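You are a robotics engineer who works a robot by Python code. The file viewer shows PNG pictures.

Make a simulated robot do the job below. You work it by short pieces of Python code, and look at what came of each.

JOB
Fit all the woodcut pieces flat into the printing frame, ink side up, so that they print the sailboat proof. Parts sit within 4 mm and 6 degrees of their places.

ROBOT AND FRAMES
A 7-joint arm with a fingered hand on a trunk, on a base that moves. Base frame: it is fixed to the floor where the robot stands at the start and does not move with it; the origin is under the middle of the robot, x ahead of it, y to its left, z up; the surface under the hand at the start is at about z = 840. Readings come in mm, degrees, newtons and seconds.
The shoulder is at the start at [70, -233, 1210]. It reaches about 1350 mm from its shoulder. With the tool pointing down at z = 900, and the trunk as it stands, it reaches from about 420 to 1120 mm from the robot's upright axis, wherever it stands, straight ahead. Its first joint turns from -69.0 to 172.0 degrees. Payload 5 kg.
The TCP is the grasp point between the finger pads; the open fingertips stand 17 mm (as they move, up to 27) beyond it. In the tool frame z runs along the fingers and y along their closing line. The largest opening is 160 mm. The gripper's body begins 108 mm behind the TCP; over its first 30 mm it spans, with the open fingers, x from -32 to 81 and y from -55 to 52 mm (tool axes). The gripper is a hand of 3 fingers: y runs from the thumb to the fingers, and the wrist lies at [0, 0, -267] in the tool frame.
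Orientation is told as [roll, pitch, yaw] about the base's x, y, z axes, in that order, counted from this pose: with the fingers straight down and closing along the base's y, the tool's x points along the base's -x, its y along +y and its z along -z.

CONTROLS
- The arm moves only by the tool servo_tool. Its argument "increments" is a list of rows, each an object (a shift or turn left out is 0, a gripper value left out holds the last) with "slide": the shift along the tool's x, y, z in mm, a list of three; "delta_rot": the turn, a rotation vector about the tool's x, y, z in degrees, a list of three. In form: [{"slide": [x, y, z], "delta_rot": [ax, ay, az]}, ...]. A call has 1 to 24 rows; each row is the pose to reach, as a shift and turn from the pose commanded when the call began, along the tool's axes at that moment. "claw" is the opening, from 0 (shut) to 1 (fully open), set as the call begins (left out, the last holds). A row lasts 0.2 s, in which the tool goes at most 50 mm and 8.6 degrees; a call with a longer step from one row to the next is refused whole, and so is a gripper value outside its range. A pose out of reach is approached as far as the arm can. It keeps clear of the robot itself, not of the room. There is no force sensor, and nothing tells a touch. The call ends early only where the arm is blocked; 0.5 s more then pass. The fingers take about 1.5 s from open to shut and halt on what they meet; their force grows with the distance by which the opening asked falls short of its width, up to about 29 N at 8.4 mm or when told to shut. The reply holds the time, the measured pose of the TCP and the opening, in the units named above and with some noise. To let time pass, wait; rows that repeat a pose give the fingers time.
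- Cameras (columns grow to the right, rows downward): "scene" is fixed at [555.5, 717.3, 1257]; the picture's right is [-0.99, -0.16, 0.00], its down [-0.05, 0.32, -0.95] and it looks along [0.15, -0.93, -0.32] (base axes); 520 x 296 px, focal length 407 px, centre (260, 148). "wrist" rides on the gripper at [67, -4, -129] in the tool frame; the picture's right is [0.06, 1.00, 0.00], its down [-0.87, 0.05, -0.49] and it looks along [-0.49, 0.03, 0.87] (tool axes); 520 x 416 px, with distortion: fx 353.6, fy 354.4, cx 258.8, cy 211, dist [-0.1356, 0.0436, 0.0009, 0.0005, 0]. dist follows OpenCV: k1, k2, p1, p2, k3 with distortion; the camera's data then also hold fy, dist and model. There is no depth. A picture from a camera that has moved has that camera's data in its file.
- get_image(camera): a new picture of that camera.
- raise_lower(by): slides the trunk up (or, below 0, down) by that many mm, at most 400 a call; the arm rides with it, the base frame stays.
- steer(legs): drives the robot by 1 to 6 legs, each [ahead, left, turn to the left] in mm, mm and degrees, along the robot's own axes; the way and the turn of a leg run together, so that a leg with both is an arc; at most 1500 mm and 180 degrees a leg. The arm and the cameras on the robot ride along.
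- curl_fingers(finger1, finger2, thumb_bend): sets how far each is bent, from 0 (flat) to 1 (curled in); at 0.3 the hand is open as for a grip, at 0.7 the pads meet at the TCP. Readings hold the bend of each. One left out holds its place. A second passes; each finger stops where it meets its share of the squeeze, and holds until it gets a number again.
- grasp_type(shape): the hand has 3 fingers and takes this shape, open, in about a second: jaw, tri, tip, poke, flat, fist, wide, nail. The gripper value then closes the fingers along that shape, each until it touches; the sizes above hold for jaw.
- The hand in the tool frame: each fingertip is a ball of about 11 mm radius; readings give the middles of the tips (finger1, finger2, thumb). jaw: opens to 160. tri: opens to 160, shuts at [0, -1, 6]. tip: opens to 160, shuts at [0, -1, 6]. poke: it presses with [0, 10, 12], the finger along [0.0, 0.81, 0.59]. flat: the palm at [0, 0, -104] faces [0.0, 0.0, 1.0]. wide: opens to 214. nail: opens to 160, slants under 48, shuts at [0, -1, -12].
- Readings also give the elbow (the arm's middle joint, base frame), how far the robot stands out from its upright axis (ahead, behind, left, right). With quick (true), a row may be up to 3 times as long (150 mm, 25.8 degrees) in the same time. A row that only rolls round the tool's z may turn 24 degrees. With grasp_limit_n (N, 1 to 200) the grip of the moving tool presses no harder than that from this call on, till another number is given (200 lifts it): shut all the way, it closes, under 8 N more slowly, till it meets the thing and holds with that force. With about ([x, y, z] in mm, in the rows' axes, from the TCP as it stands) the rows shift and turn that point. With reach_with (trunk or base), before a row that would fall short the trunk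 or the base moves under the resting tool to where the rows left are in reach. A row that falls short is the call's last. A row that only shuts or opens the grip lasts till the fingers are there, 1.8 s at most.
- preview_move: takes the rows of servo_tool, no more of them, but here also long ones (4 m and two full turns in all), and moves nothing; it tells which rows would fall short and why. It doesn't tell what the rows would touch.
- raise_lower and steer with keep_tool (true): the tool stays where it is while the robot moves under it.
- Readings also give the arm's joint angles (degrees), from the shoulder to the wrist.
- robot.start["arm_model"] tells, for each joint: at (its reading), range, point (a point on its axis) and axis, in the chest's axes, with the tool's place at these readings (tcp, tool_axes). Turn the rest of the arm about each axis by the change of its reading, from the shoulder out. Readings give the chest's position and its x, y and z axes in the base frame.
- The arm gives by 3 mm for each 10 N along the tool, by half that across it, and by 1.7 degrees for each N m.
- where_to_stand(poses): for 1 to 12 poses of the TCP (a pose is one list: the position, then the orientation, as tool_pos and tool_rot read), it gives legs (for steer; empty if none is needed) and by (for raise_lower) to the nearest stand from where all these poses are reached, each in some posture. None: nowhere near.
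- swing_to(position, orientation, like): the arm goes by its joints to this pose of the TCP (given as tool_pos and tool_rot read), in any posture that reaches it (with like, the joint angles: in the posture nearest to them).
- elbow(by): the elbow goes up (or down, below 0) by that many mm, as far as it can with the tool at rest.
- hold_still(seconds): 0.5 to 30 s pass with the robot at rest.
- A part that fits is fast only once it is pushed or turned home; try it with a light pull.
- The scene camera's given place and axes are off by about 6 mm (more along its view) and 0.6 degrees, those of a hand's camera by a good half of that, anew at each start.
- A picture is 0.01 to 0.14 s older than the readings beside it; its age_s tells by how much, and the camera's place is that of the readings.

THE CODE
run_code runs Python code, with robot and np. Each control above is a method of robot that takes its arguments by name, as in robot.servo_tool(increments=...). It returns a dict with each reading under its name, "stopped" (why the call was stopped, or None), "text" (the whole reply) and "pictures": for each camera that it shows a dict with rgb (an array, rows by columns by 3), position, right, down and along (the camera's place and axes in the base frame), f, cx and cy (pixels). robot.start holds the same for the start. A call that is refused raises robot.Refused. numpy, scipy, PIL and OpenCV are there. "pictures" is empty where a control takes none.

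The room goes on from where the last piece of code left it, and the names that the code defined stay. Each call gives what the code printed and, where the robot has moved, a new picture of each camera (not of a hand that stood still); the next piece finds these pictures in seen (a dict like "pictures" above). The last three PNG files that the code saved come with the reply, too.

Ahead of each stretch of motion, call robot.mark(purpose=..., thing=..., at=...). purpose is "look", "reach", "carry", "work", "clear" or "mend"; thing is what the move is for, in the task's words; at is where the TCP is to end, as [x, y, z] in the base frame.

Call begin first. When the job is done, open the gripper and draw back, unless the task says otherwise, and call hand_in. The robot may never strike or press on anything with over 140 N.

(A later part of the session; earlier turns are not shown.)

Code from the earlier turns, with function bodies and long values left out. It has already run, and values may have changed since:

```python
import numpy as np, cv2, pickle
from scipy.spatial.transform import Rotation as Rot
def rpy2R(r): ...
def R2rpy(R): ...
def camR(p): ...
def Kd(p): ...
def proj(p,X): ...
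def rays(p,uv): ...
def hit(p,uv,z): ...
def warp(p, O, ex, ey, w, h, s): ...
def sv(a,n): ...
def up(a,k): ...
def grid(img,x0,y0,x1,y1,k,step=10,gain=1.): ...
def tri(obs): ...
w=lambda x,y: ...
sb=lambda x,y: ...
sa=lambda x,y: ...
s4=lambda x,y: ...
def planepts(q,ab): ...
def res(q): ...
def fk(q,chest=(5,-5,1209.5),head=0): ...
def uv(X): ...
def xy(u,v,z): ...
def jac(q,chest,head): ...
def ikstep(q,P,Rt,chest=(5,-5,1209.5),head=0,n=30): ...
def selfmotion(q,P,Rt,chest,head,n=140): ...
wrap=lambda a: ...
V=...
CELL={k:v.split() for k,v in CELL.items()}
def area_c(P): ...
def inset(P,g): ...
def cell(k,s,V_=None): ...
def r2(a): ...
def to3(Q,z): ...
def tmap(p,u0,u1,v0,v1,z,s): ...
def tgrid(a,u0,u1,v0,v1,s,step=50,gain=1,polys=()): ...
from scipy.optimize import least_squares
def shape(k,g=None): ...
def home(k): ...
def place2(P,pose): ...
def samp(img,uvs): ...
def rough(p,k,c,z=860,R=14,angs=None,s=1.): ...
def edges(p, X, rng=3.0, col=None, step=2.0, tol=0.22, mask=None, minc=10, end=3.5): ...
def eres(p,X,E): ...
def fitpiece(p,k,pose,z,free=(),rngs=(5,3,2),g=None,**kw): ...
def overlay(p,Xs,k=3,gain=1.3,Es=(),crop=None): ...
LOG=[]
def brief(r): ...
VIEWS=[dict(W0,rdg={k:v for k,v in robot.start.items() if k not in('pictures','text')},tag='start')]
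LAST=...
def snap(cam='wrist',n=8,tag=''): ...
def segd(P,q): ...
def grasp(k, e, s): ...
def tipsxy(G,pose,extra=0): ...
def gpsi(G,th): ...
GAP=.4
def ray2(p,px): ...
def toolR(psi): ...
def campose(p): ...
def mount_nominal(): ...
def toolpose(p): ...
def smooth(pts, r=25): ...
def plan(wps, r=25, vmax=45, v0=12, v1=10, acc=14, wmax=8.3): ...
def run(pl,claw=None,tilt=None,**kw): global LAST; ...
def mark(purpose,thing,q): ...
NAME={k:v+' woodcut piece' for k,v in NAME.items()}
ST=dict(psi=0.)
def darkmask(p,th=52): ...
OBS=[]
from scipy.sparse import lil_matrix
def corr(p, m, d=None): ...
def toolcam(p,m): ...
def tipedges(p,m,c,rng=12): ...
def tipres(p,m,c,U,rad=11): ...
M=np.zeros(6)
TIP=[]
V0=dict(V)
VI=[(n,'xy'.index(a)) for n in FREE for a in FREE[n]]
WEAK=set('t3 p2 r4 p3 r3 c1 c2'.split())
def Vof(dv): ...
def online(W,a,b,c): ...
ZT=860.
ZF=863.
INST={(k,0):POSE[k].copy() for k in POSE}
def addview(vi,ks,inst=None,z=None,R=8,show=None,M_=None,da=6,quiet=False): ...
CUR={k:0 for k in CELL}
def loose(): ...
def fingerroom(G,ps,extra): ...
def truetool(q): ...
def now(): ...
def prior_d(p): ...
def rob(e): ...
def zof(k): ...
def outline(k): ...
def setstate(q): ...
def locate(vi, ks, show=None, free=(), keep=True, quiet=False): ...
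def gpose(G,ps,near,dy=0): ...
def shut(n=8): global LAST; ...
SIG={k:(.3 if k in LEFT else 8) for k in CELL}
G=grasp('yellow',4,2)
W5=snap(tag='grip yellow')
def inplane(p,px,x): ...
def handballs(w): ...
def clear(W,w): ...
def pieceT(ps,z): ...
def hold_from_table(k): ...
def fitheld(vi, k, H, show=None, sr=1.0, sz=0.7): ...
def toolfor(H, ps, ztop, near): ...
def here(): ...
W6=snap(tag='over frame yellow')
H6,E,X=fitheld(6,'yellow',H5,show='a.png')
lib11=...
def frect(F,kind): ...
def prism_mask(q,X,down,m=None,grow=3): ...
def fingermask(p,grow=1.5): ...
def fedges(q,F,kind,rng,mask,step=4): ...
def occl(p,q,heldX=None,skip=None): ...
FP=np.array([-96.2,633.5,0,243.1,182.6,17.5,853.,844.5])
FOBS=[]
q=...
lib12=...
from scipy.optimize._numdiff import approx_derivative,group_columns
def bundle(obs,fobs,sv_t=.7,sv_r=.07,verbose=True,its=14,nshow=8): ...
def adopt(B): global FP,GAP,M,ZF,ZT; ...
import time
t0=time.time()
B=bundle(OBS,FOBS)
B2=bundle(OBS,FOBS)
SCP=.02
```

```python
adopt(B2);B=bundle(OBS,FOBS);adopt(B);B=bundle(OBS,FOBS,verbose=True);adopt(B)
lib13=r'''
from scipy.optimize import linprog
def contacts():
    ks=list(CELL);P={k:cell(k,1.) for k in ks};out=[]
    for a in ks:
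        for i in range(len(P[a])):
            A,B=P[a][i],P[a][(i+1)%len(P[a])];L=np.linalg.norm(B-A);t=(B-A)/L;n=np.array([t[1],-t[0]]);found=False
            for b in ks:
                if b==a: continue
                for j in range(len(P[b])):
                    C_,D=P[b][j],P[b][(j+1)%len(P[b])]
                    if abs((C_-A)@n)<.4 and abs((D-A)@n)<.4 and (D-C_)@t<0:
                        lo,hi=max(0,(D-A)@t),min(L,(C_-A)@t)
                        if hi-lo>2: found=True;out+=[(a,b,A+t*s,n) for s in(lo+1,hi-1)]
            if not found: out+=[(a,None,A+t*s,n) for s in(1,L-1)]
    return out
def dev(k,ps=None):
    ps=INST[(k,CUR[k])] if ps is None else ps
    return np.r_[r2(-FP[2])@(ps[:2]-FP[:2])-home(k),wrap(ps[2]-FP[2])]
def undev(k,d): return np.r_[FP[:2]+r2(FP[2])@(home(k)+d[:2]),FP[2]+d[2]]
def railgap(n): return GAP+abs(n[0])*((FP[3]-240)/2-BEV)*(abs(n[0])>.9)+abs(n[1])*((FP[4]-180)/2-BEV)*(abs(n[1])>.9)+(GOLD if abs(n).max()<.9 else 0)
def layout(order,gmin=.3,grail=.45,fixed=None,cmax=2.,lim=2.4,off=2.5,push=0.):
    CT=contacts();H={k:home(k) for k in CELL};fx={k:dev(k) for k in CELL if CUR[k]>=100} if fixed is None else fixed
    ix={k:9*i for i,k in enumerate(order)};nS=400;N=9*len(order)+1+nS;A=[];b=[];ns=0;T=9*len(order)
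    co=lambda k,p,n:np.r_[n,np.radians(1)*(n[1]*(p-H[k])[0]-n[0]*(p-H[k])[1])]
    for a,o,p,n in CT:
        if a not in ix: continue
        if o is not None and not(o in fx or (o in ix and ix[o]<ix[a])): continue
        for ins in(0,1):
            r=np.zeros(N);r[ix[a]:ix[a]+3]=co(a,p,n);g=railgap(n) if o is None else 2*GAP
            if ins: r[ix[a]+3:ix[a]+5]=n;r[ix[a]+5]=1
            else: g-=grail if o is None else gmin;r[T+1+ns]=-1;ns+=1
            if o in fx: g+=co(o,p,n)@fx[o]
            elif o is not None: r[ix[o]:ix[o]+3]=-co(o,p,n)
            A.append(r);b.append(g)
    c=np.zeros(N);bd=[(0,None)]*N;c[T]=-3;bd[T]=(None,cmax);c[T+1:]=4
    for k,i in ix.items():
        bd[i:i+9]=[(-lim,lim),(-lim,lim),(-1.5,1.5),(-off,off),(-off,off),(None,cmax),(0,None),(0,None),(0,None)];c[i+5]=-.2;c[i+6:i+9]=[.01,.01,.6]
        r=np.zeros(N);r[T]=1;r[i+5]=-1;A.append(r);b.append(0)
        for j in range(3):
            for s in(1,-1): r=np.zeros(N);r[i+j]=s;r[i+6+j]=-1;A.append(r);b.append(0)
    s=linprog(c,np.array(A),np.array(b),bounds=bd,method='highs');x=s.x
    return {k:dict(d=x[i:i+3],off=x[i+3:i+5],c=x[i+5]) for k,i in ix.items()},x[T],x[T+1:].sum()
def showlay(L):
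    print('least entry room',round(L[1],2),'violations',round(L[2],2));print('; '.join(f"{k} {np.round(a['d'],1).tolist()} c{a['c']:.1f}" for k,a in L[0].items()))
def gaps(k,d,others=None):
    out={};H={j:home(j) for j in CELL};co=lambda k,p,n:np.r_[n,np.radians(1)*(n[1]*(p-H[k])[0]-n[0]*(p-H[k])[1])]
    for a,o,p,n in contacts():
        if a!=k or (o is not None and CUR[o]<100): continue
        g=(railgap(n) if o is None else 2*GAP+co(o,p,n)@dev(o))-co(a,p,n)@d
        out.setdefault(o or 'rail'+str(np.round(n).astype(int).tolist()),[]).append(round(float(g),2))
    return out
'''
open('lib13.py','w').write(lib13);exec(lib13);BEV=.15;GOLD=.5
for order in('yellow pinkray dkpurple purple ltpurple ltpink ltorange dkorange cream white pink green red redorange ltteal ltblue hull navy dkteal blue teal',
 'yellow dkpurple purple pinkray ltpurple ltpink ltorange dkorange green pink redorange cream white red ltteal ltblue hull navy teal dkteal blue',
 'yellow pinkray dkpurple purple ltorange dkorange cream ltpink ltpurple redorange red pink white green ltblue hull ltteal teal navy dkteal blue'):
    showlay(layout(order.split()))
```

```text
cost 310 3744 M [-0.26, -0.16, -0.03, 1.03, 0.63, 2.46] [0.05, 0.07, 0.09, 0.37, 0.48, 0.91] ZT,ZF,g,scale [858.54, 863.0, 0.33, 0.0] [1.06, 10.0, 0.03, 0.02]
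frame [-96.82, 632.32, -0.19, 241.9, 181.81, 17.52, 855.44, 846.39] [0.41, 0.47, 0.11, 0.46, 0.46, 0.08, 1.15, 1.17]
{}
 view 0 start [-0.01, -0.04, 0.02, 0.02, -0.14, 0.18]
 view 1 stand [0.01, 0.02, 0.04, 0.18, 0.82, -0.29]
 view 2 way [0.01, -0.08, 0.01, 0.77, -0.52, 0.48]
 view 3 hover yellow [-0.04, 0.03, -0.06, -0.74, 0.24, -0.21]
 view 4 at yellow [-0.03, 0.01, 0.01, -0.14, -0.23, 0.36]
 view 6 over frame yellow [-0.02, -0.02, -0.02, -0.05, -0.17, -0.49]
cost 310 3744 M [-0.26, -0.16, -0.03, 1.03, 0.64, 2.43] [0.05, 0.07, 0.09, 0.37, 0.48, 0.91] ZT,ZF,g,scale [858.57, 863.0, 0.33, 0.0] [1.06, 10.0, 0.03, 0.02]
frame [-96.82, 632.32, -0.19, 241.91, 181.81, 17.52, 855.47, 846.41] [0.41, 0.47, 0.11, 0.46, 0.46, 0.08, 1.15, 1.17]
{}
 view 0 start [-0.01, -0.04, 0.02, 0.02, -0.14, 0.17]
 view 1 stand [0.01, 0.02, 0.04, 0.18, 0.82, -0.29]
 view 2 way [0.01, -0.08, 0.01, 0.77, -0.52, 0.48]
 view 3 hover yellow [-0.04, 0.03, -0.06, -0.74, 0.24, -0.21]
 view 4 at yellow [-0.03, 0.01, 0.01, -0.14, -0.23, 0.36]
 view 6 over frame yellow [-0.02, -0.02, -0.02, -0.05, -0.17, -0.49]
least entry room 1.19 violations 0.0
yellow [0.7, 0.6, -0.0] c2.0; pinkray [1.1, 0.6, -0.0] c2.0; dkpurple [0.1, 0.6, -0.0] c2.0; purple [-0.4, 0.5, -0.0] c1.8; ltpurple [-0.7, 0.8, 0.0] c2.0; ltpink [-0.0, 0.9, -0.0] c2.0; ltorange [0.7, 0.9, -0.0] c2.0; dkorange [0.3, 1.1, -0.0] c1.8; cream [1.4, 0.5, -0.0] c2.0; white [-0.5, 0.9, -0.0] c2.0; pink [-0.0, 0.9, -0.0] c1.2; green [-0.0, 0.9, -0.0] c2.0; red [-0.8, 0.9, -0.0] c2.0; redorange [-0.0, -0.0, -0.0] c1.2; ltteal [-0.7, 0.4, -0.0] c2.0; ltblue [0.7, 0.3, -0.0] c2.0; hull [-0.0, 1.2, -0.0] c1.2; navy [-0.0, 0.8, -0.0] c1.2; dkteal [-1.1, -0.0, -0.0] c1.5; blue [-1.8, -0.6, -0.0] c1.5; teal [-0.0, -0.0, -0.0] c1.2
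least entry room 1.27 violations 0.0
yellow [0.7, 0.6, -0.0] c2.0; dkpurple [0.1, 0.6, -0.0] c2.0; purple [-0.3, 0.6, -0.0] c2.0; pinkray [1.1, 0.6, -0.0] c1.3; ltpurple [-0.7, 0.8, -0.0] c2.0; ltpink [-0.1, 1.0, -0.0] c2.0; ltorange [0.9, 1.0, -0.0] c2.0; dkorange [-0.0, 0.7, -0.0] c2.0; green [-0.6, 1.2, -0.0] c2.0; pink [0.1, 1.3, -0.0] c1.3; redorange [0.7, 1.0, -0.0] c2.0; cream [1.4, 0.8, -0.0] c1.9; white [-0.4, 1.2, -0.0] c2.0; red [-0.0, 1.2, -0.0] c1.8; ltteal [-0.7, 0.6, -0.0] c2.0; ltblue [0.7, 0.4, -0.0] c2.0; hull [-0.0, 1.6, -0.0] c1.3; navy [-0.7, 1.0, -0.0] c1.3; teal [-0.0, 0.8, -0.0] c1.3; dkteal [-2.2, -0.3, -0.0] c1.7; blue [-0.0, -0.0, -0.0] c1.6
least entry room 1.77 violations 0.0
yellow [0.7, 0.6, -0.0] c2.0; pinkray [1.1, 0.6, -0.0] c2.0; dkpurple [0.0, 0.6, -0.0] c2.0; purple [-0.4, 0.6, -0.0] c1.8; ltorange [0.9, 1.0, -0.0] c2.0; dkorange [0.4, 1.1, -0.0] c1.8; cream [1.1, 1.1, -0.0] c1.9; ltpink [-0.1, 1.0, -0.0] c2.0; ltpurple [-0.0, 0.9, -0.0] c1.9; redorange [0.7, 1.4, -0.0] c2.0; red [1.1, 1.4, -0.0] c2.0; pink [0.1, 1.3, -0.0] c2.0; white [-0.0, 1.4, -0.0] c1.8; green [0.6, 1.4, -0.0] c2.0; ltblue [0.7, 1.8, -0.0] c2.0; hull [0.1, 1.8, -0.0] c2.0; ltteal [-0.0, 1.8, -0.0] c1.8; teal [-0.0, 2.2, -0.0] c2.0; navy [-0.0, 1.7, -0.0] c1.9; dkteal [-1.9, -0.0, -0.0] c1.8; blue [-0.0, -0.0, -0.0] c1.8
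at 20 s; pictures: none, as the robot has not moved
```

```python
ORDER='yellow pinkray dkpurple purple ltorange dkorange cream ltpink ltpurple redorange red pink white green ltblue hull ltteal teal navy dkteal blue'.split()
ZF=FP[7]+18;TK=18.
lib14=r'''
np.set_printoptions(suppress=True,precision=2,linewidth=170)
def irls(f,x,n=4):
    # f gives (edge residuals in sigmas, prior residuals)
    for i in range(n):
        e,_=f(x);wt=1/np.sqrt(1+e*e) if i else 1/np.sqrt(1+e*e/25)
        s=least_squares(lambda y:(lambda a:np.r_[a[0]*wt*.6,a[1]])(f(y)),x,method='lm' if len(e)>len(x) else 'trf',max_nfev=12*len(x));x=s.x
    return x,np.sqrt(np.diag(np.linalg.pinv(s.jac.T@s.jac)))
def loc(vi,held=None,free=(),show=None,keep=True,gain=1.7,quiet=False,skip=(),rngs=(6,3,1.6),crop=None,k3=3):
    # camera pose from the frame and the pieces in sight; poses of the pieces are brought up to date
    p=VIEWS[vi];d0=prior_d(p);q=corr(p,M,d0);m0=fingermask(p,.3);p['mask']=m0
    if held is not None: m0=prism_mask(toolcam(p,M),held[1],np.array([0,0,TK]),m0,2)
    ks=[];P=[]
    for k in CELL:
        if k in skip or (held is not None and k==held[0]): continue
        X=outline(k);U=proj(q,np.vstack([X,X.mean(0)]));ins=(U[:,0]>3)&(U[:,0]<517)&(U[:,1]>3)&(U[:,1]<413)
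        if ins.sum()<2 or np.linalg.norm(X.mean(0)-q['position'])>420: continue
        ps=INST[(k,CUR[k])].copy()
        if SIG[k]>1 or k in free:
            c=U[-1]
            if SIG[k]>1 and ins[-1] and not m0[int(c[1]),int(c[0])]:
                r,sc=rough(q,k,ps[:2],z=zof(k),R=12,angs=ps[2]+np.arange(-9,10,3))
                if sc>.3: ps=r
            f=fitpiece(q,k,ps,zof(k),mask=m0,rngs=(12,6,3))
            if f is None or (f['n']>3).sum()<3 or f['rms']>.8:
                if k in free: print('  no fit for',k)
                continue
            ps=f['x'][:3]
        ks.append(k);P.append(ps)
    P0=np.array([INST[(k,CUR[k])] for k in ks]).reshape(-1,3);sg=np.array([8. if k in free else SIG[k] for k in ks]).reshape(-1,1)*[1,1,1.3]
    x=np.r_[d0,np.ravel(P)];SH={k:shape(k) for k in ks};XX=lambda x,i:to3(place2(SH[ks[i]],x[6+3*i:9+3*i]),zof(ks[i]))
    for st,rg in enumerate(rngs):
        q=corr(p,M,x[:6]);Es=[edges(q,XX(x,i),rg,mask=m0) for i in range(len(ks))];m=m0
        for k in CELL:
            if held is None or k!=held[0]: m=prism_mask(q,outline(k),np.array([0,0,-TK if CUR[k]<100 else -9.]),m,3)
        Fs=[fedges(q,FP,kind,min(rg,4),m) for kind in(0,1)];FX=[frect(FP,0),frect(FP,1)];sc=max(.4,rg/4)
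        def f(x):
            q=corr(p,M,x[:6]);e=[eres(q,XX(x,i),E)/sc for i,E in enumerate(Es) if len(E)]+[eres(q,FX[j],E)/sc/1.3 for j,E in enumerate(Fs) if len(E)]
            return np.concatenate(e+[np.zeros(0)]),np.r_[(x[:6]-d0)/np.r_[[.07]*3,[1.]*3],(2*rob((x[6:].reshape(-1,3)-P0)/sg/2)).ravel()]
        x,sd=irls(f,x,2 if st<len(rngs)-1 else 3)
    p['d']=x[:6];q=corr(p,M,x[:6]);setstate(q);P=x[6:].reshape(-1,3)
    fr=[(j,i,int((E[:,0]==i).sum()),round(float(np.median(eres(q,FX[j],E[E[:,0]==i]))),1)) for j,E in enumerate(Fs) for i in range(4) if (E[:,0]==i).sum()>3]
    if not quiet: print('view',vi,'d',x[:6]-d0,'tool',here(),'sees',len(ks),'rim',[a[3] for a in fr])
    for i,k in enumerate(ks):
        E=Es[i];n=np.bincount(E[:,0].astype(int),minlength=len(SH[k]));d=P[i]-P0[i]
        if len(E)<15: continue
        rms=np.median(abs(eres(q,XX(x,i),E)))*1.48;good=(n>3).sum()>=3 and rms<.8
        if not quiet and (k in free or (abs(d).max()>.4 and SIG[k]<1) or (rms>.6 and SIG[k]<1)): print('  ',k,P[i],'moved',d,n,round(rms,2),'' if good else 'WEAK')
        if good or (SIG[k]<1 and rms<.6 and k not in free):
            if (SIG[k]<1 and abs(d).max()>.6 and good) and any(o[1]==k and o[2]==CUR[k] for o in OBS): CUR[k]+=1
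            INST[(k,CUR[k])]=P[i].copy();SIG[k]=.2 if np.linalg.norm(XX(x,i).mean(0)-q['position'])<260 or SIG[k]<.3 else .6
            if keep: OBS.append((vi,k,CUR[k],E[::2]))
    if keep:
        for j,E in enumerate(Fs):
            if len(E)>5: FOBS.append((vi,j,E))
    if show: overlay(q,[XX(x,i) for i in range(len(ks))]+([held[1]@ST['R'].T+ST['t']] if held is not None else []),k3,gain,Es=Es+Fs,crop=crop).save(show)
    return q
def fitheld(vi,k,H,sr=1.0,sz=.6):
    p=VIEWS[vi];q=toolcam(p,M);P=np.c_[shape(k),np.zeros(len(CELL[k]))];x=np.zeros(6);m=fingermask(p,-1.5)
    HH=lambda x:(Rot.from_rotvec(x[:3],degrees=True).as_matrix()@H[0],H[1]+x[3:])
    XX=lambda x:P@HH(x)[0].T+HH(x)[1]
    for rg in(12,5,2):
        E=edges(q,XX(x),rg,mask=m);x,sd=irls(lambda y:(eres(q,XX(y),E)/max(.4,rg/4),np.r_[2*rob(y/[sr,sr,5,4,4,sz]/2)]),x,3)
    r=eres(q,XX(x),E);Hn=HH(x);tilt=np.degrees(Hn[0][:2,2])
    print('held',k,'change',x,'tilt',tilt,'z',Hn[1][2].round(2),np.bincount(E[:,0].astype(int),minlength=len(P)),'rms',round(np.median(abs(r))*1.48,2))
    return Hn,XX(x)
def heldpose(H):
    R=ST['R']@H[0];t=ST['t']+ST['R']@H[1];a=uv(R[:,0]);c=t-R[:,2]*TK*.6
    return np.r_[uv(c),np.degrees(np.arctan2(a[1],a[0]))],t[2]
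def toolfor(H,ps,ztop,near):
    th=lambda psi:np.degrees(np.arctan2(*uv(toolR(psi)@H[0][:,0])[::-1]))
    psi=near+float(wrap(ps[2]-th(near)));c=H[1]-H[0][:,2]*TK*.6;t=xy(ps[0],ps[1],ztop-TK*.6)-toolR(psi)@c
    return np.r_[uv(t),t[2],psi]
def floorz(T,w,margin=.8):
    # lowest TCP height at which the fingertips clear the rim and the set pieces
    z=FP[7]+17+margin
    for wd in(w-3,w+8):
        for x,s,dz in((15,1,6.3),(-15,1,6.3),(0,-1,5.3)):
            for dy,up_ in((0,0),(4,3),(8,8),(12,14)):
                c=uv(xy(*T[:3])+toolR(T[3])@[x,s*(wd/2+11+dy),0]);cf=r2(-FP[2])@(c-FP[:2])
                ob=[(segd(place2(shape(j),INST[(j,CUR[j])]),c)[0],ZF) for j in CELL if CUR[j]>=100]
                ob.append((min(FP[3]/2-abs(cf[0]),FP[4]/2-abs(cf[1]),(cf[0]-cf[1]+191)/2**.5),FP[6]))
                for d,h in ob:
                    d=max(d-1,0)
                    if d<11.5: z=max(z,h+np.sqrt(11.5**2-d*d)-.5+dz+margin-up_)
    return z
def todo(): return [k for k in ORDER if CUR[k]<100]
def aim(k,H,near,verbose=True,**kw):
    L=layout(todo(),**kw);a=L[0][k];d=a['d'];ps=undev(k,d);pe=undev(k,d+np.r_[a['off'],0])
    Tf=toolfor(H,ps,ZF,near);Te=toolfor(H,pe,ZF,near);w=HOLD['w']
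    z=max(Tf[2]+.3,floorz(Tf,w),floorz(Te,w));drop=z-Tf[2];Tf[2]=Te[2]=z
    if verbose: print('aim',k,'d',d,'off',a['off'],'room',round(a['c'],2),'least',round(L[1],2),'viol',round(L[2],2),'drop',round(drop,1))
    return Te,Tf,d
def direct(T,n=2,**kw):
    R,t,psi=now();a=here();return run((R,t,psi,np.array([a+(T-a)*(i+1)/n for i in range(n)])),**kw)
'''
open('lib14.py','w').write(lib14);exec(lib14)
SIG['hull']=.6
H5=None;setstate(corr(W5,M,W5['d']));q=loc(5,free=['yellow'],keep=False);H=hold_from_table('yellow')
HOLD=dict(k='yellow',w=G['w'])
H,X=fitheld(6,'yellow',H);q=loc(6,held=('yellow',X),keep=False)
Te,Tf,d=aim('yellow',H,180);print(here(),Te,Tf)
mark('carry',NAME['yellow'],Tf)
run(plan([(Te[0],Te[1],Te[2]+8,Te[3]),Te],r=4,vmax=7,v0=4,v1=3,acc=3))
p=snap(tag='in frame yellow');H,X=fitheld(7,'yellow',H);q=loc(7,held=('yellow',X),show='a.png')
ps,z=heldpose(H);print('piece',dev('yellow',ps),'top over set level',z-ZF,gaps('yellow',dev('yellow',ps)))
```

```text
view 5 d [-0.04  0.02  0.01  0.46 -0.2  -0.08] tool [-453.9   671.67  859.    155.67] sees 5 rim []
   yellow [-453.61  669.58  334.67] moved [ 0.4  -0.01 -0.14] [53  5 23 25 14] 0.15 
held yellow change [-0.01 -0.16 -0.01  0.19 -0.07  0.09] tilt [ 0.1 -0. ] z 0.53 [54 10 23 25 21] rms 0.14
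view 6 d [-0.02 -0.02 -0.05 -0.04 -0.26 -0.47] tool [  0.58 701.59 886.61 180.48] sees 1 rim [0.1, 0.2, 0.0, -0.0, -0.2, -0.0]
aim yellow d [ 0.68  0.64 -0.  ] off [-2.5 -2.5] room 2.0 least 1.77 viol 0.0 drop 8.6
[  0.58 701.59 886.61 180.48] [ -0.49 700.11 873.57 180.8 ] [  2.02 702.6  873.57 180.8 ]
stop: None t 21.7 uvz [  0.2 697.6] 875.1 rot [-0.4, -0.1, 152.0] w 40.3 q [97.4, 56.8, -123.3, 109.3, -63.0, -4.9, -130.4] elb [280. 444.] 1436.0
held yellow change [ 0.03 -0.02 -0.08  0.11 -0.13 -0.14] tilt [0.12 0.03] z 0.39 [55 10 23 25 21] rms 0.14
view 7 d [-0.04 -0.01 -0.05  0.8  -0.45 -0.13] tool [  0.11 700.03 874.24 181.12] sees 1 rim [0.1, 0.2, -0.1, -0.0, -0.1, 0.0]
piece [-1.41 -1.83  0.4 ] top over set level 9.433755990201462 {'rail[0, 1]': [2.78, 3.1], 'rail[1, 0]': [2.36, 2.69]}
at 22 s; pictures: scene, wrist, a.png
```

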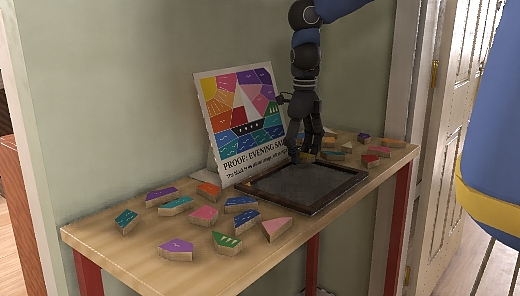

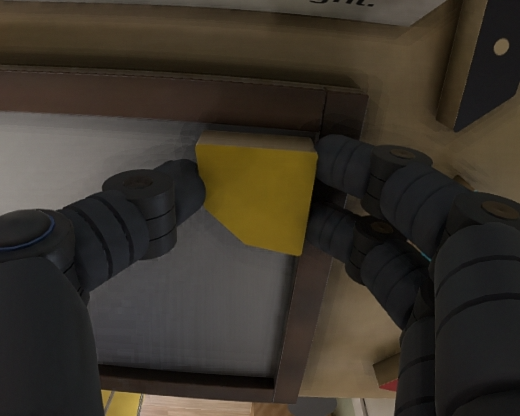

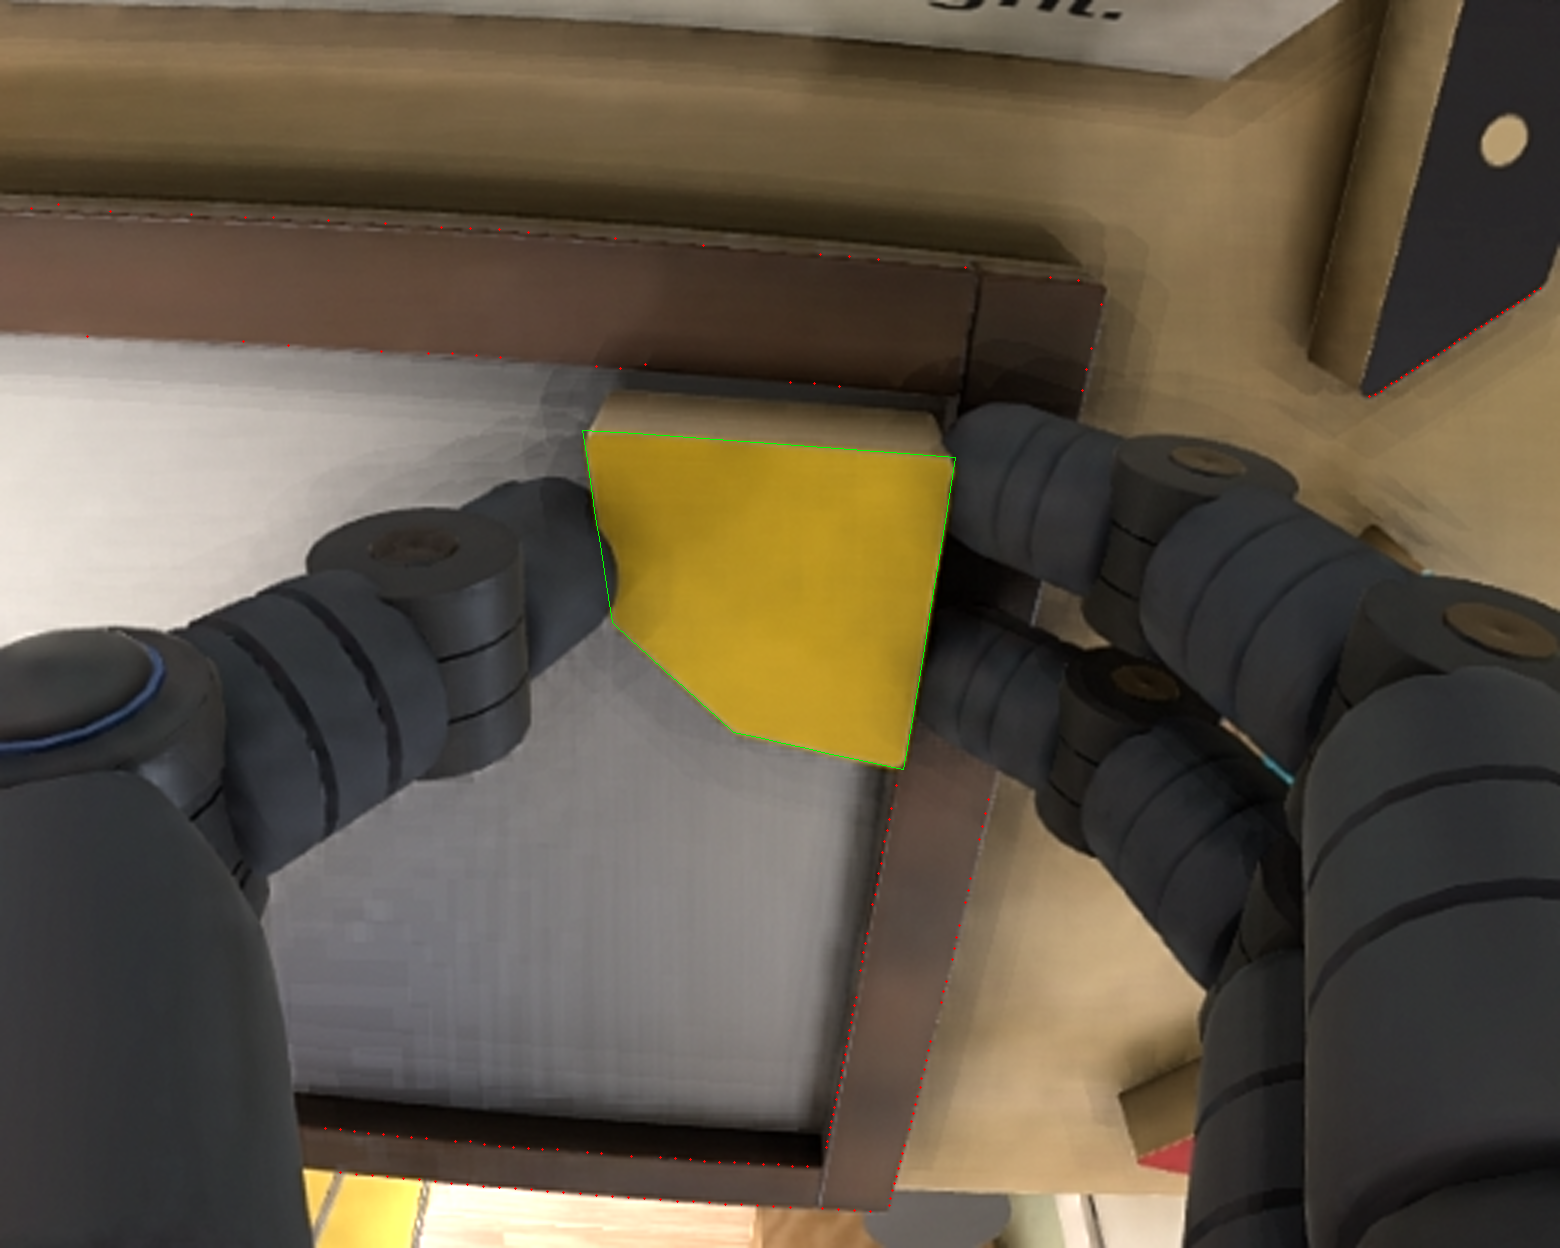

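```python
print(LAST['fingertips'],R2rpy(ST['R']))
Te,Tf,d=aim('yellow',H,180);Tf[2]=here()[2]
direct(Tf,2)
p=snap(tag='home yellow');H,X=fitheld(8,'yellow',H);q=loc(8,held=('yellow',X),show='a.png',crop=(150,80,400,300),k3=5,gain=2.5)
ps,z=heldpose(H);print('piece',dev('yellow',ps),'top over set level',z-ZF,gaps('yellow',dev('yellow',ps)),LAST['fingertips'],R2rpy(ST['R']))
S=snap('scene',4);sv(up(S['rgb'][120:190,260:350],12)*1.6,'b.png')
```

```text
[[15.4, 30.3, 5.8], [-15.1, 30.0, 6.0], [0.0, -31.8, 4.7]] [ -0.34  -0.01 151.92]
aim yellow d [ 0.68  0.64 -0.  ] off [-2.5 -2.5] room 2.0 least 1.77 viol 0.0 drop 8.8
stop: None t 22.3 uvz [  1.5 701.4] 875.1 rot [0.1, 0.1, 151.4] w 40.2 q [97.4, 56.7, -123.3, 109.2, -63.1, -5.3, -130.0] elb [280. 444.] 1436.0
held yellow change [-0.07 -0.06  0.11  0.07 -0.04 -0.09] tilt [ 0.18 -0.04] z 0.3 [55 10 23 25 22] rms 0.13
view 8 d [-0.01 -0.03 -0.   -0.64  0.04 -1.2 ] tool [  2.61 702.17 873.96 180.59] sees 1 rim [0.1, 0.1, 0.3, -0.0, -0.2, -0.1]
piece [ 1.14  0.39 -0.24] top over set level 9.24103860523826 {'rail[0, 1]': [0.78, 0.59], 'rail[1, 0]': [0.11, -0.09]} [[15.4, 30.3, 5.8], [-15.1, 30.0, 6.0], [0.0, -31.8, 4.7]] [  0.18   0.16 151.39]
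at 22 s; pictures: scene, wrist, a.png, b.png
```

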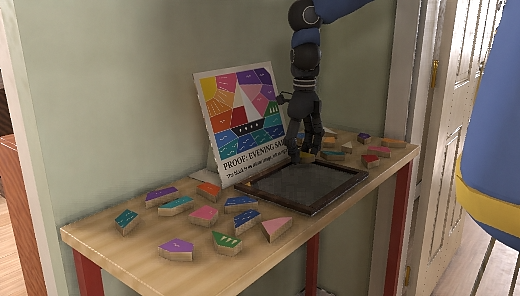

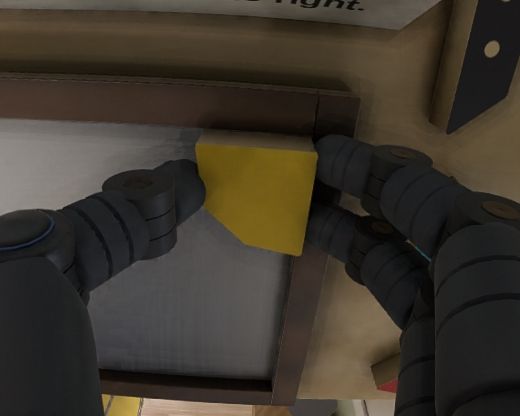

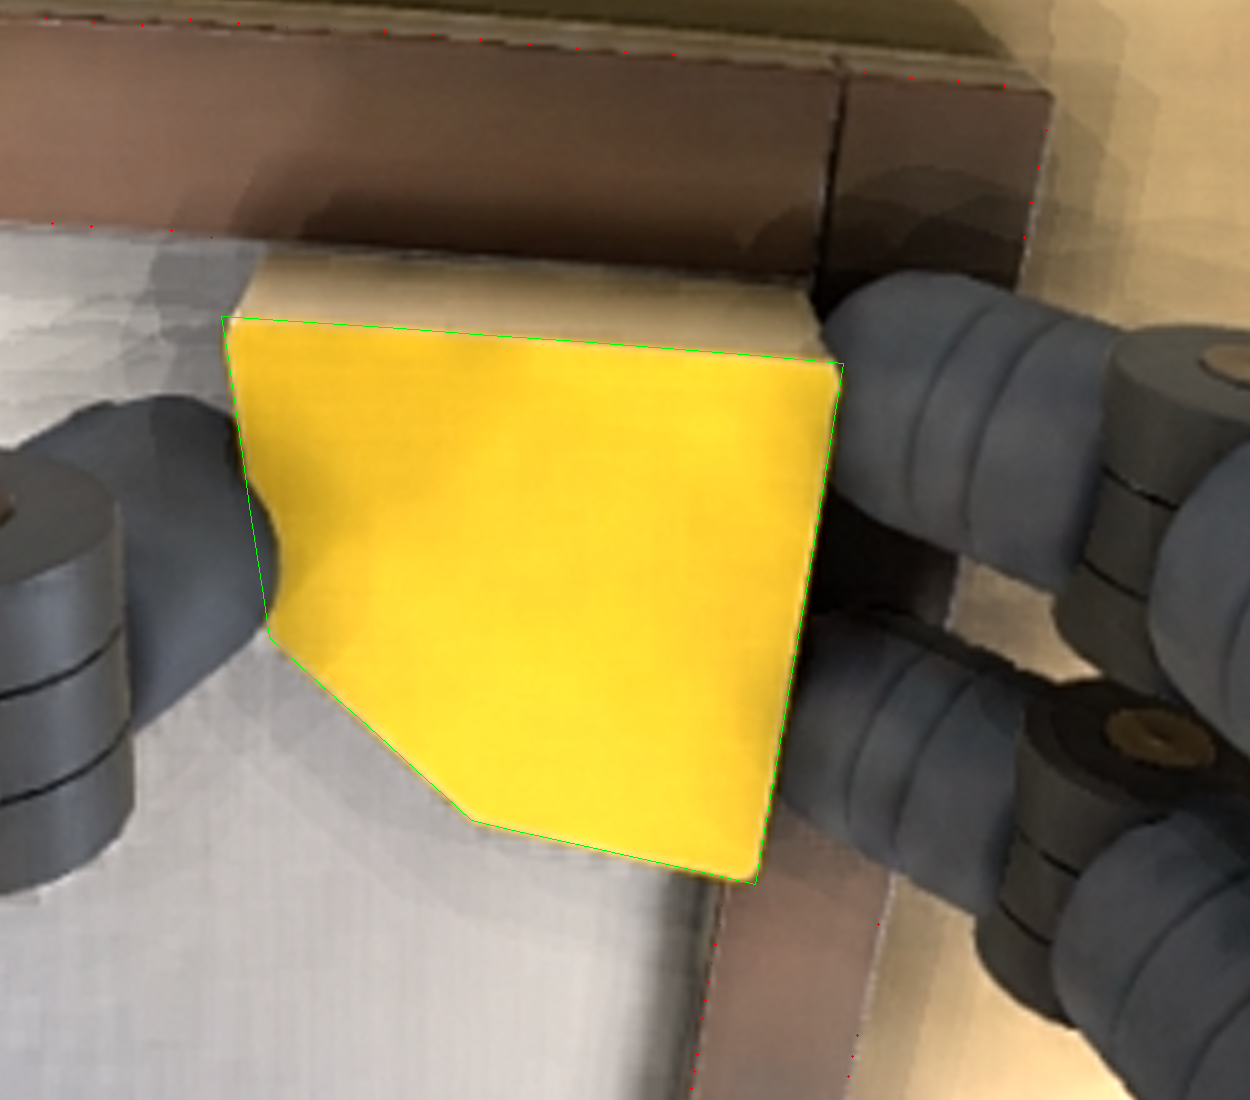

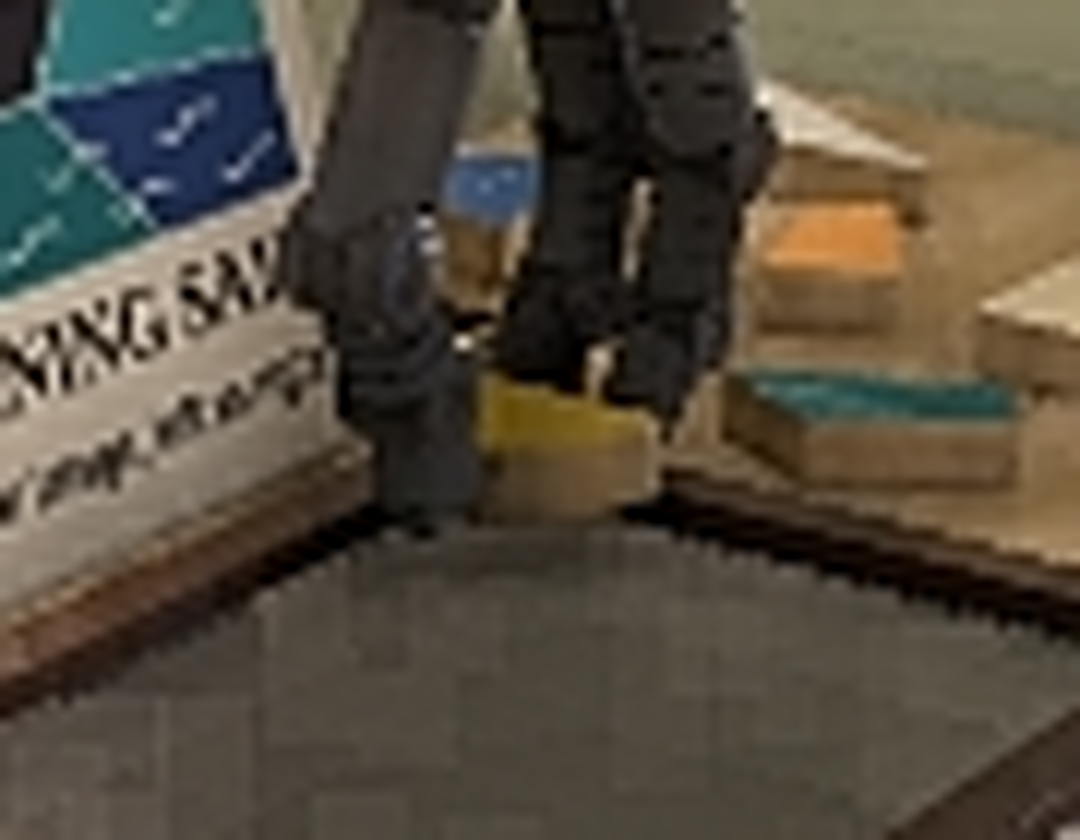

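```python
lib15=r'''
def curtilt(): R,t,psi=now();return Rot.from_matrix(R@toolR(psi).T).as_rotvec()
def shift(du,dv,dz,dpsi=0,about=None,n=1,**kw):
    # small move with the tilt left as it is; the turn is about the point 'about' (u,v)
    global LAST
    R,t,psi=now();rows=[];c=t if about is None else xy(about[0],about[1],t[2])
    for i in range(n):
        f=(i+1)/n;Z=Rot.from_euler('z',dpsi*f,degrees=True).as_matrix();t1=c+Z@(t-c)+f*xy(du,dv,dz)
        rows.append(dict(slide=[round(float(x),2) for x in R.T@(t1-t)],delta_rot=[round(float(x),3) for x in Rot.from_matrix(R.T@Z@R).as_rotvec(degrees=True)]))
    LAST=robot.servo_tool(increments=rows,**kw);LOG.append({k:v for k,v in LAST.items() if k!='pictures'});ST['R']=Z@R;ST['t']=t1;ST['psi']=psi+dpsi;brief(LAST)
def letgo(k,H,extra=7,show='a.png'):
    global LAST
    ps,z=heldpose(H);a=here();mark('clear',NAME[k],a)
    LAST=robot.servo_tool(increments=[dict(slide=[0,0,0])],claw=(HOLD['w']+extra)/160);LOG.append({k:v for k,v in LAST.items() if k!='pictures'})
    CUR[k]=max(100,CUR[k]+1);INST[(k,CUR[k])]=ps;SIG[k]=.9
    p=snap(tag='set '+k);vi=len(VIEWS)-1;q=loc(vi,free=[k],show=show,crop=(60,20,460,380))
    t=flat(q,k,p);print('SET',k,'dev',dev(k),'fell from',dev(k,ps),'level',t,gaps(k,dev(k)))
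def flat(q,k,p):
    # height and tilt of a piece's top, found freely
    R,t=pieceT(INST[(k,CUR[k])],zof(k));P=np.c_[shape(k),np.zeros(len(CELL[k]))];x=np.zeros(6);m=fingermask(p,-1)
    XX=lambda x:P@(Rot.from_rotvec(to3(x[:2],x[2]),degrees=True).as_matrix()@R).T+t+x[3:]
    for rg in(8,4,2):
        E=edges(q,XX(x),rg,mask=m)
        if len(E)<15: return None
        x,sd=irls(lambda y:(eres(q,XX(y),E)/max(.4,rg/4),y/[8,8,5,5,5,8]),x,3)
    return dict(tilt=x[:2].round(1).tolist(),dz=round(float(x[5]),1),sd=sd[[0,1,5]].round(1).tolist(),rms=round(float(np.median(abs(eres(q,XX(x),E)))*1.48),2))
'''
open('lib15.py','w').write(lib15);exec(lib15)
shift(-.65,0,-1.2,.15,about=ps[:2])
p=snap(tag='home yellow');H,X=fitheld(9,'yellow',H);q=loc(9,held=('yellow',X),keep=False)
ps,z=heldpose(H);g=gaps('yellow',dev('yellow',ps));print('piece',dev('yellow',ps),z-ZF,g,R2rpy(ST['R']))
if min(min(a) for a in g.values())>.15 or z-ZF<8.3: letgo('yellow',H)
```

```text
stop: None t 23.0 uvz [  2.3 701.7] 874.4 rot [0.4, 0.1, 151.4] w 40.6 q [97.3, 56.5, -123.3, 109.0, -63.2, -5.3, -129.9] elb [278. 446.] 1433.7
held yellow change [-0.09  0.01  0.01  0.04 -0.01 -0.07] tilt [ 0.16 -0.13] z 0.23 [55  9 23 25 22] rms 0.13
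view 9 d [-0.01 -0.02 -0.04 -0.29  0.07 -0.56] tool [  2.5  703.06 873.96 180.52] sees 1 rim [0.1, 0.1, -0.0, -0.0, -0.1, -0.0]
piece [ 1.05  1.32 -0.31] 9.313423528030967 {'rail[0, 1]': [-0.12, -0.37], 'rail[1, 0]': [0.23, -0.03]} [  0.31   0.15 151.32]
at 23 s; pictures: scene, wrist
```

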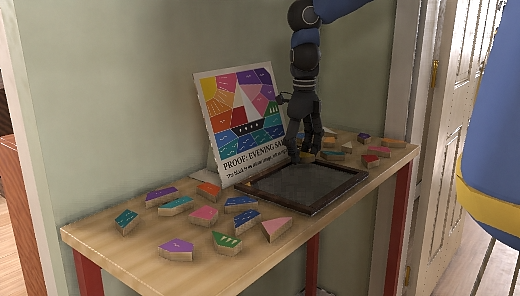

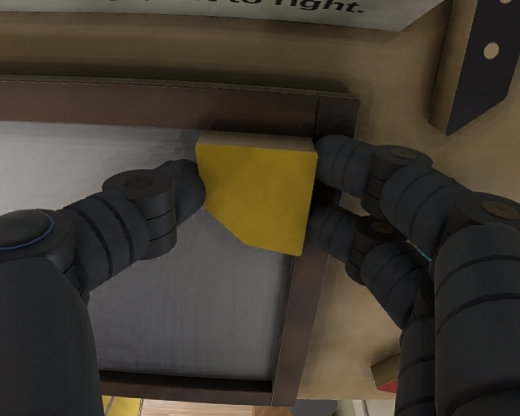

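```python
def look(k,H,tag='home',**kw):
    p=snap(tag=tag+' '+k);vi=len(VIEWS)-1;H,X=fitheld(vi,k,H);q=loc(vi,held=(k,X),**kw)
    ps,z=heldpose(H);g=gaps(k,dev(k,ps));print('piece',dev(k,ps),'above',round(z-ZF,2),g,'rpy',R2rpy(ST['R']))
    return H,ps,z,g
mark('mend',NAME['yellow'],here())
shift(-.2,-.9,2.5,.3,about=ps[:2])
H,ps,z,g=look('yellow',H,keep=False)
```

```text
stop: None t 23.8 uvz [  1.4 700. ] 874.6 rot [0.3, 0.1, 151.8] w 40.2 q [97.4, 56.6, -123.2, 109.3, -63.3, -5.3, -130.2] elb [279. 447.] 1438.1
held yellow change [ 0.11 -0.04  0.01  0.01  0.07  0.02] tilt [ 0.2  -0.02] z 0.25 [55  9 23 25 21] rms 0.13
view 10 d [-0.    0.01 -0.    0.04 -0.7   0.3 ] tool [  1.83 701.91 875.18 180.99] sees 1 rim [0.1, 0.1, 0.0, -0.1, -0.2, -0.2]
piece [0.45 0.17 0.15] above 10.51 {'rail[0, 1]': [0.86, 0.98], 'rail[1, 0]': [0.61, 0.74]} rpy [  0.33   0.1  151.79]
at 24 s; pictures: scene, wrist
```

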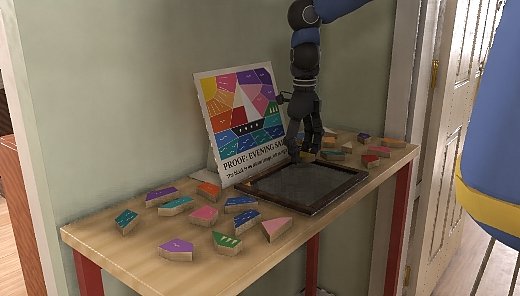

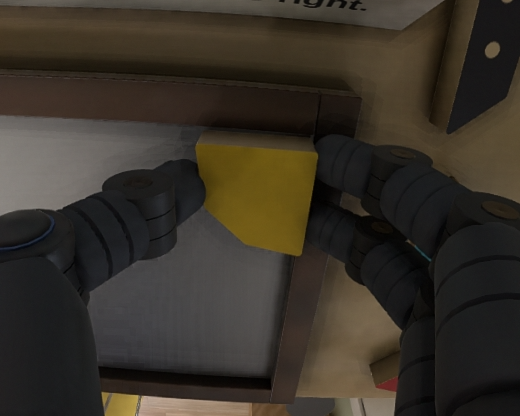

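```python
letgo('yellow',H);print(LAST['fingertips'])
```

```text
view 11 d [-0.03 -0.04  0.01  0.01 -0.59  0.65] tool [  1.84 701.99 875.42 181.01] sees 2 rim [0.1, 0.0, 0.2, -0.0, -0.1, -0.3]
   yellow [  2.44 699.36  -1.29] moved [-0.41 -1.17 -1.26] [54 27 22 23 46] 0.14 
SET yellow dev [ 0.04 -1.   -1.11] fell from [0.45 0.17 0.15] level {'tilt': [-0.1, -0.1], 'dz': -0.2, 'sd': [0.3, 0.7, 0.3], 'rms': 0.15} {'rail[0, 1]': [2.48, 1.59], 'rail[1, 0]': [1.62, 0.7]}
[[15.0, 35.6, 7.1], [-14.1, 36.4, 5.7], [-0.1, -37.4, 5.3]]
at 25 s; pictures: scene, wrist, a.png
```

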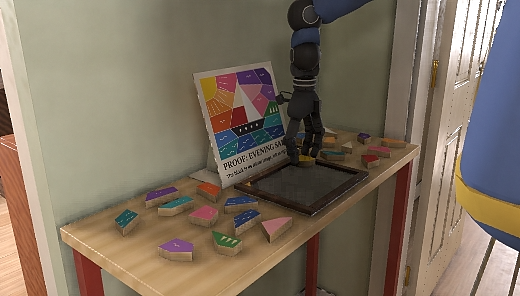

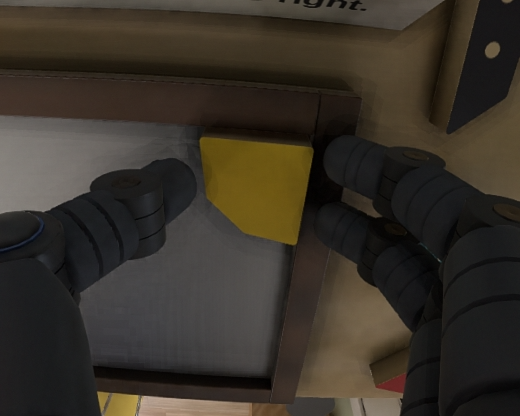

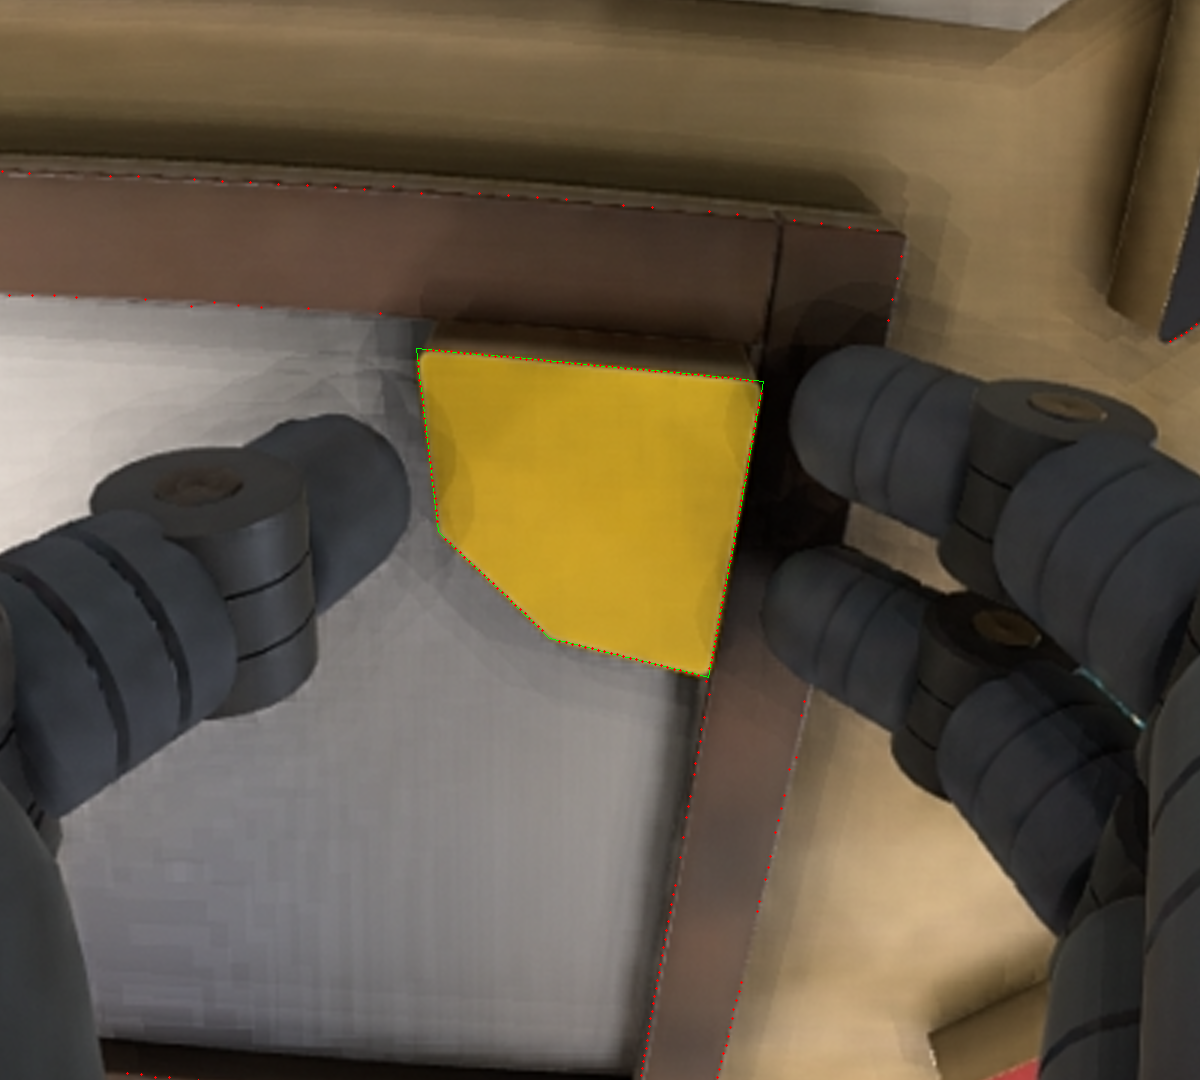

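```python
lib16=r'''
def cur(k): return INST[(k,CUR[k])]
def approach(k,G,near,zh=905,via=None,extra=10,go=True,ztr=None):
    a=here();c,psi=gpose(G,cur(k),near);ztr=ztr or max(zh+8,912);T=np.r_[c,zh,psi];wd=max(LAST['grip_width'],G['w']+extra)
    wps=[(a[0],a[1],ztr,a[3])]+list(via or [])+([(c[0],c[1],ztr,psi)] if ztr>zh+10 else [])+[T]
    pl=plan(wps,r=[min(24,(ztr-a[2])*.6)]+[40]*(len(wps)-2),v0=10);cl=clear(pl[3],wd);print('to',k,T,len(pl[3]),'rows',cl)
    if not go: return pl
    assert min(cl.values())>2,cl
    mark('reach',NAME[k],np.r_[c,ZT+5]);run(pl,claw=wd/160)
    snap(tag='hover '+k);q=loc(len(VIEWS)-1,free=[k],show='a.png',k3=2);print('room',fingerroom(G,cur(k),8),cur(k))
def fingerroom(G,ps,extra,dy=0):
    T=tipsxy(G,ps,extra)+dy*(r2(ps[2])@G['n']);n=r2(ps[2])@G['n'];T2=T+np.array([n,n,-n])*1.5
    return [min((round(float(min(segd(place2(shape(j),q),t)[0],segd(place2(shape(j),q),t2)[0])-12),1),j) for j,q in loose().items() if j!=G['k']) for t,t2 in zip(T,T2)]
def pick(k,G,extra=8,dy=0.,h=5.3,force=5,dpsi=0.):
    a=here();c,psi=gpose(G,cur(k),a[3],dy+.4);psi+=dpsi;T=np.r_[c,ZT+h,psi];pl=plan([(c[0],c[1],ZT+h+19,psi),T],r=10,vmax=20,v0=8,v1=4,acc=5)
    cl=clear(pl[3],G['w']+extra);print('down',T,cl);mark('reach',NAME[k],T)
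    run(pl,claw=(G['w']+extra)/160);shut(force);HOLD.update(k=k,w=G['w'],G=G)
    p=snap(tag='grip '+k);vi=len(VIEWS)-1;q=loc(vi,free=[k],keep=False);H=hold_from_table(k);H,X=fitheld(vi,k,H)
    overlay(q,[X@ST['R'].T+ST['t']],2,1.7).save('b.png');HOLD['H']=H;return H
'''
open('lib16.py','w').write(lib16);exec(lib16)
for k in CELL:
    if SIG[k]>1: INST[(k,0)]=INST[(k,0)]+[0,0,0]
G=grasp('pinkray',0,0);print(G['w'],G['al'])
approach('pinkray',G,10,zh=930,ztr=935)
```

```text
40.58222939467454 -19.423899676973797
to pinkray [230.11 574.45 930.    12.  ] 25 rows {'card': 29.9, 'back': 118.1, 'right': 100.2}
stop: None t 30.5 uvz [229.6 572.8] 931.1 rot [0.5, 0.2, -17.3] w 51.2 q [100.6, 85.2, -116.0, 111.6, -75.3, -4.6, 14.0] elb [386. 192.] 1409.3
view 12 d [-0.02 -0.01  0.01 -0.29  0.2  -0.31] tool [230.02 573.71 930.28  12.  ] sees 9 rim []
   pinkray [224.86 573.03  98.12] moved [-3.14 -0.97 -3.88] [51  8 30 39 18] 0.33 
room [(13.6, 'red'), (16.3, 'red'), (27.7, 'dkorange')] [224.86 573.03  98.12]
at 31 s; pictures: scene, wrist, a.png
```

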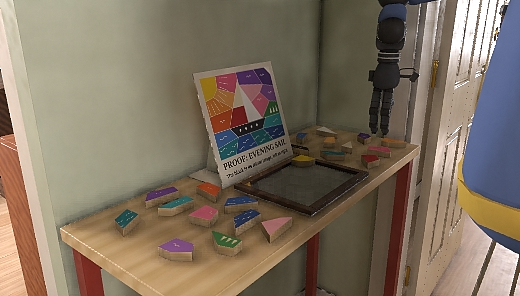

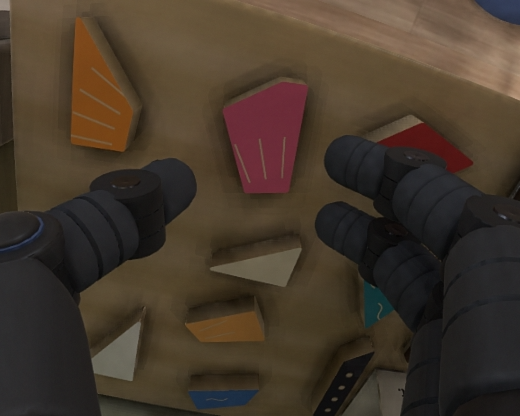

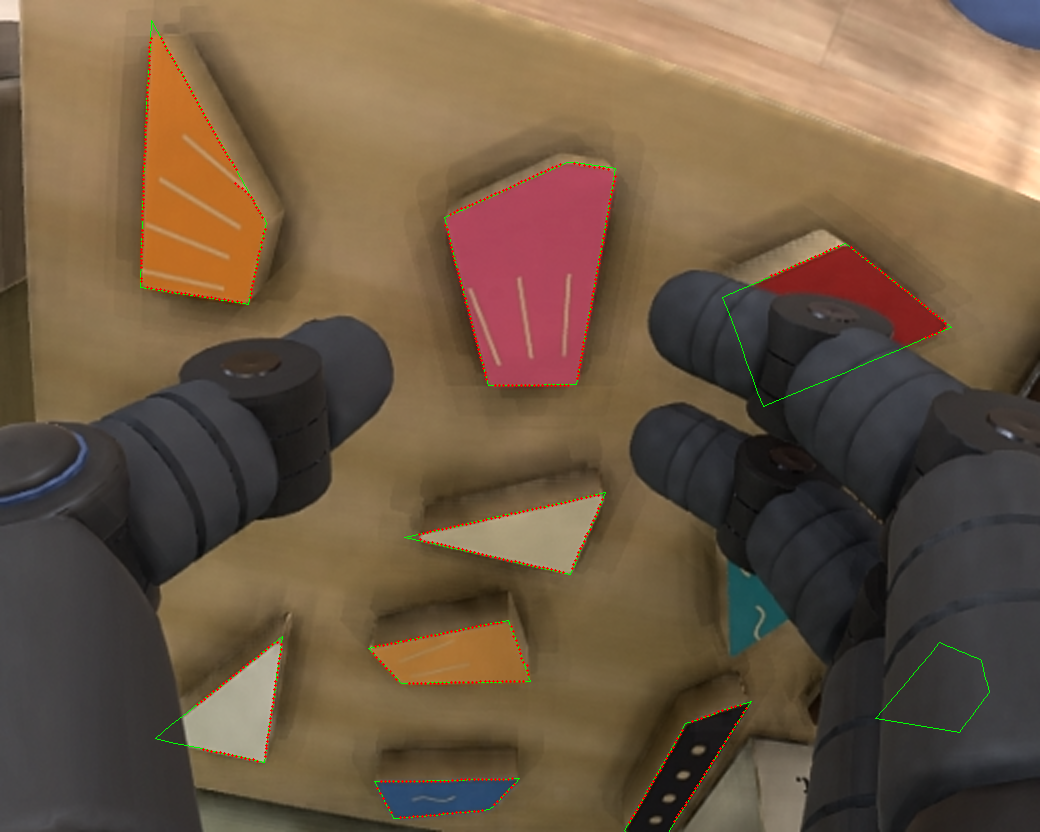

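```python
H=pick('pinkray',G)
```

```text
down [226.6  573.28 863.87   8.12] {'card': 210.9, 'back': 296.3, 'right': 101.0}
stop: None t 33.0 uvz [227.2 572.5] 864.2 rot [-0.1, 0.2, -21.0] w 49.6 q [95.1, 82.6, -119.6, 109.2, -66.7, -7.6, 17.1] elb [381. 216.] 1402.1
stop: None t 34.1 uvz [227.4 572.9] 864.5 rot [-0.1, 0.2, -21.0] w 38.5 q [95.1, 82.6, -119.6, 109.1, -66.7, -7.6, 17.1] elb [381. 216.] 1402.1
[[14.6, 28.7, 6.1], [-15.0, 28.6, 5.2], [-0.3, -31.0, 5.0]]
view 13 d [-0.03 -0.06  0.   -0.77  0.75 -0.16] tool [227.16 573.69 863.77   8.24] sees 5 rim []
   pinkray [225.33 573.02  97.98] moved [ 0.46 -0.01 -0.14] [24 14 44 36 26] 0.29 
held pinkray change [-0.73  0.62 -0.11  0.16 -0.05 -0.57] tilt [-0.49 -0.83] z 4.62 [34 14 44 45 26] rms 0.22
at 34 s; pictures: scene, wrist, b.png
```

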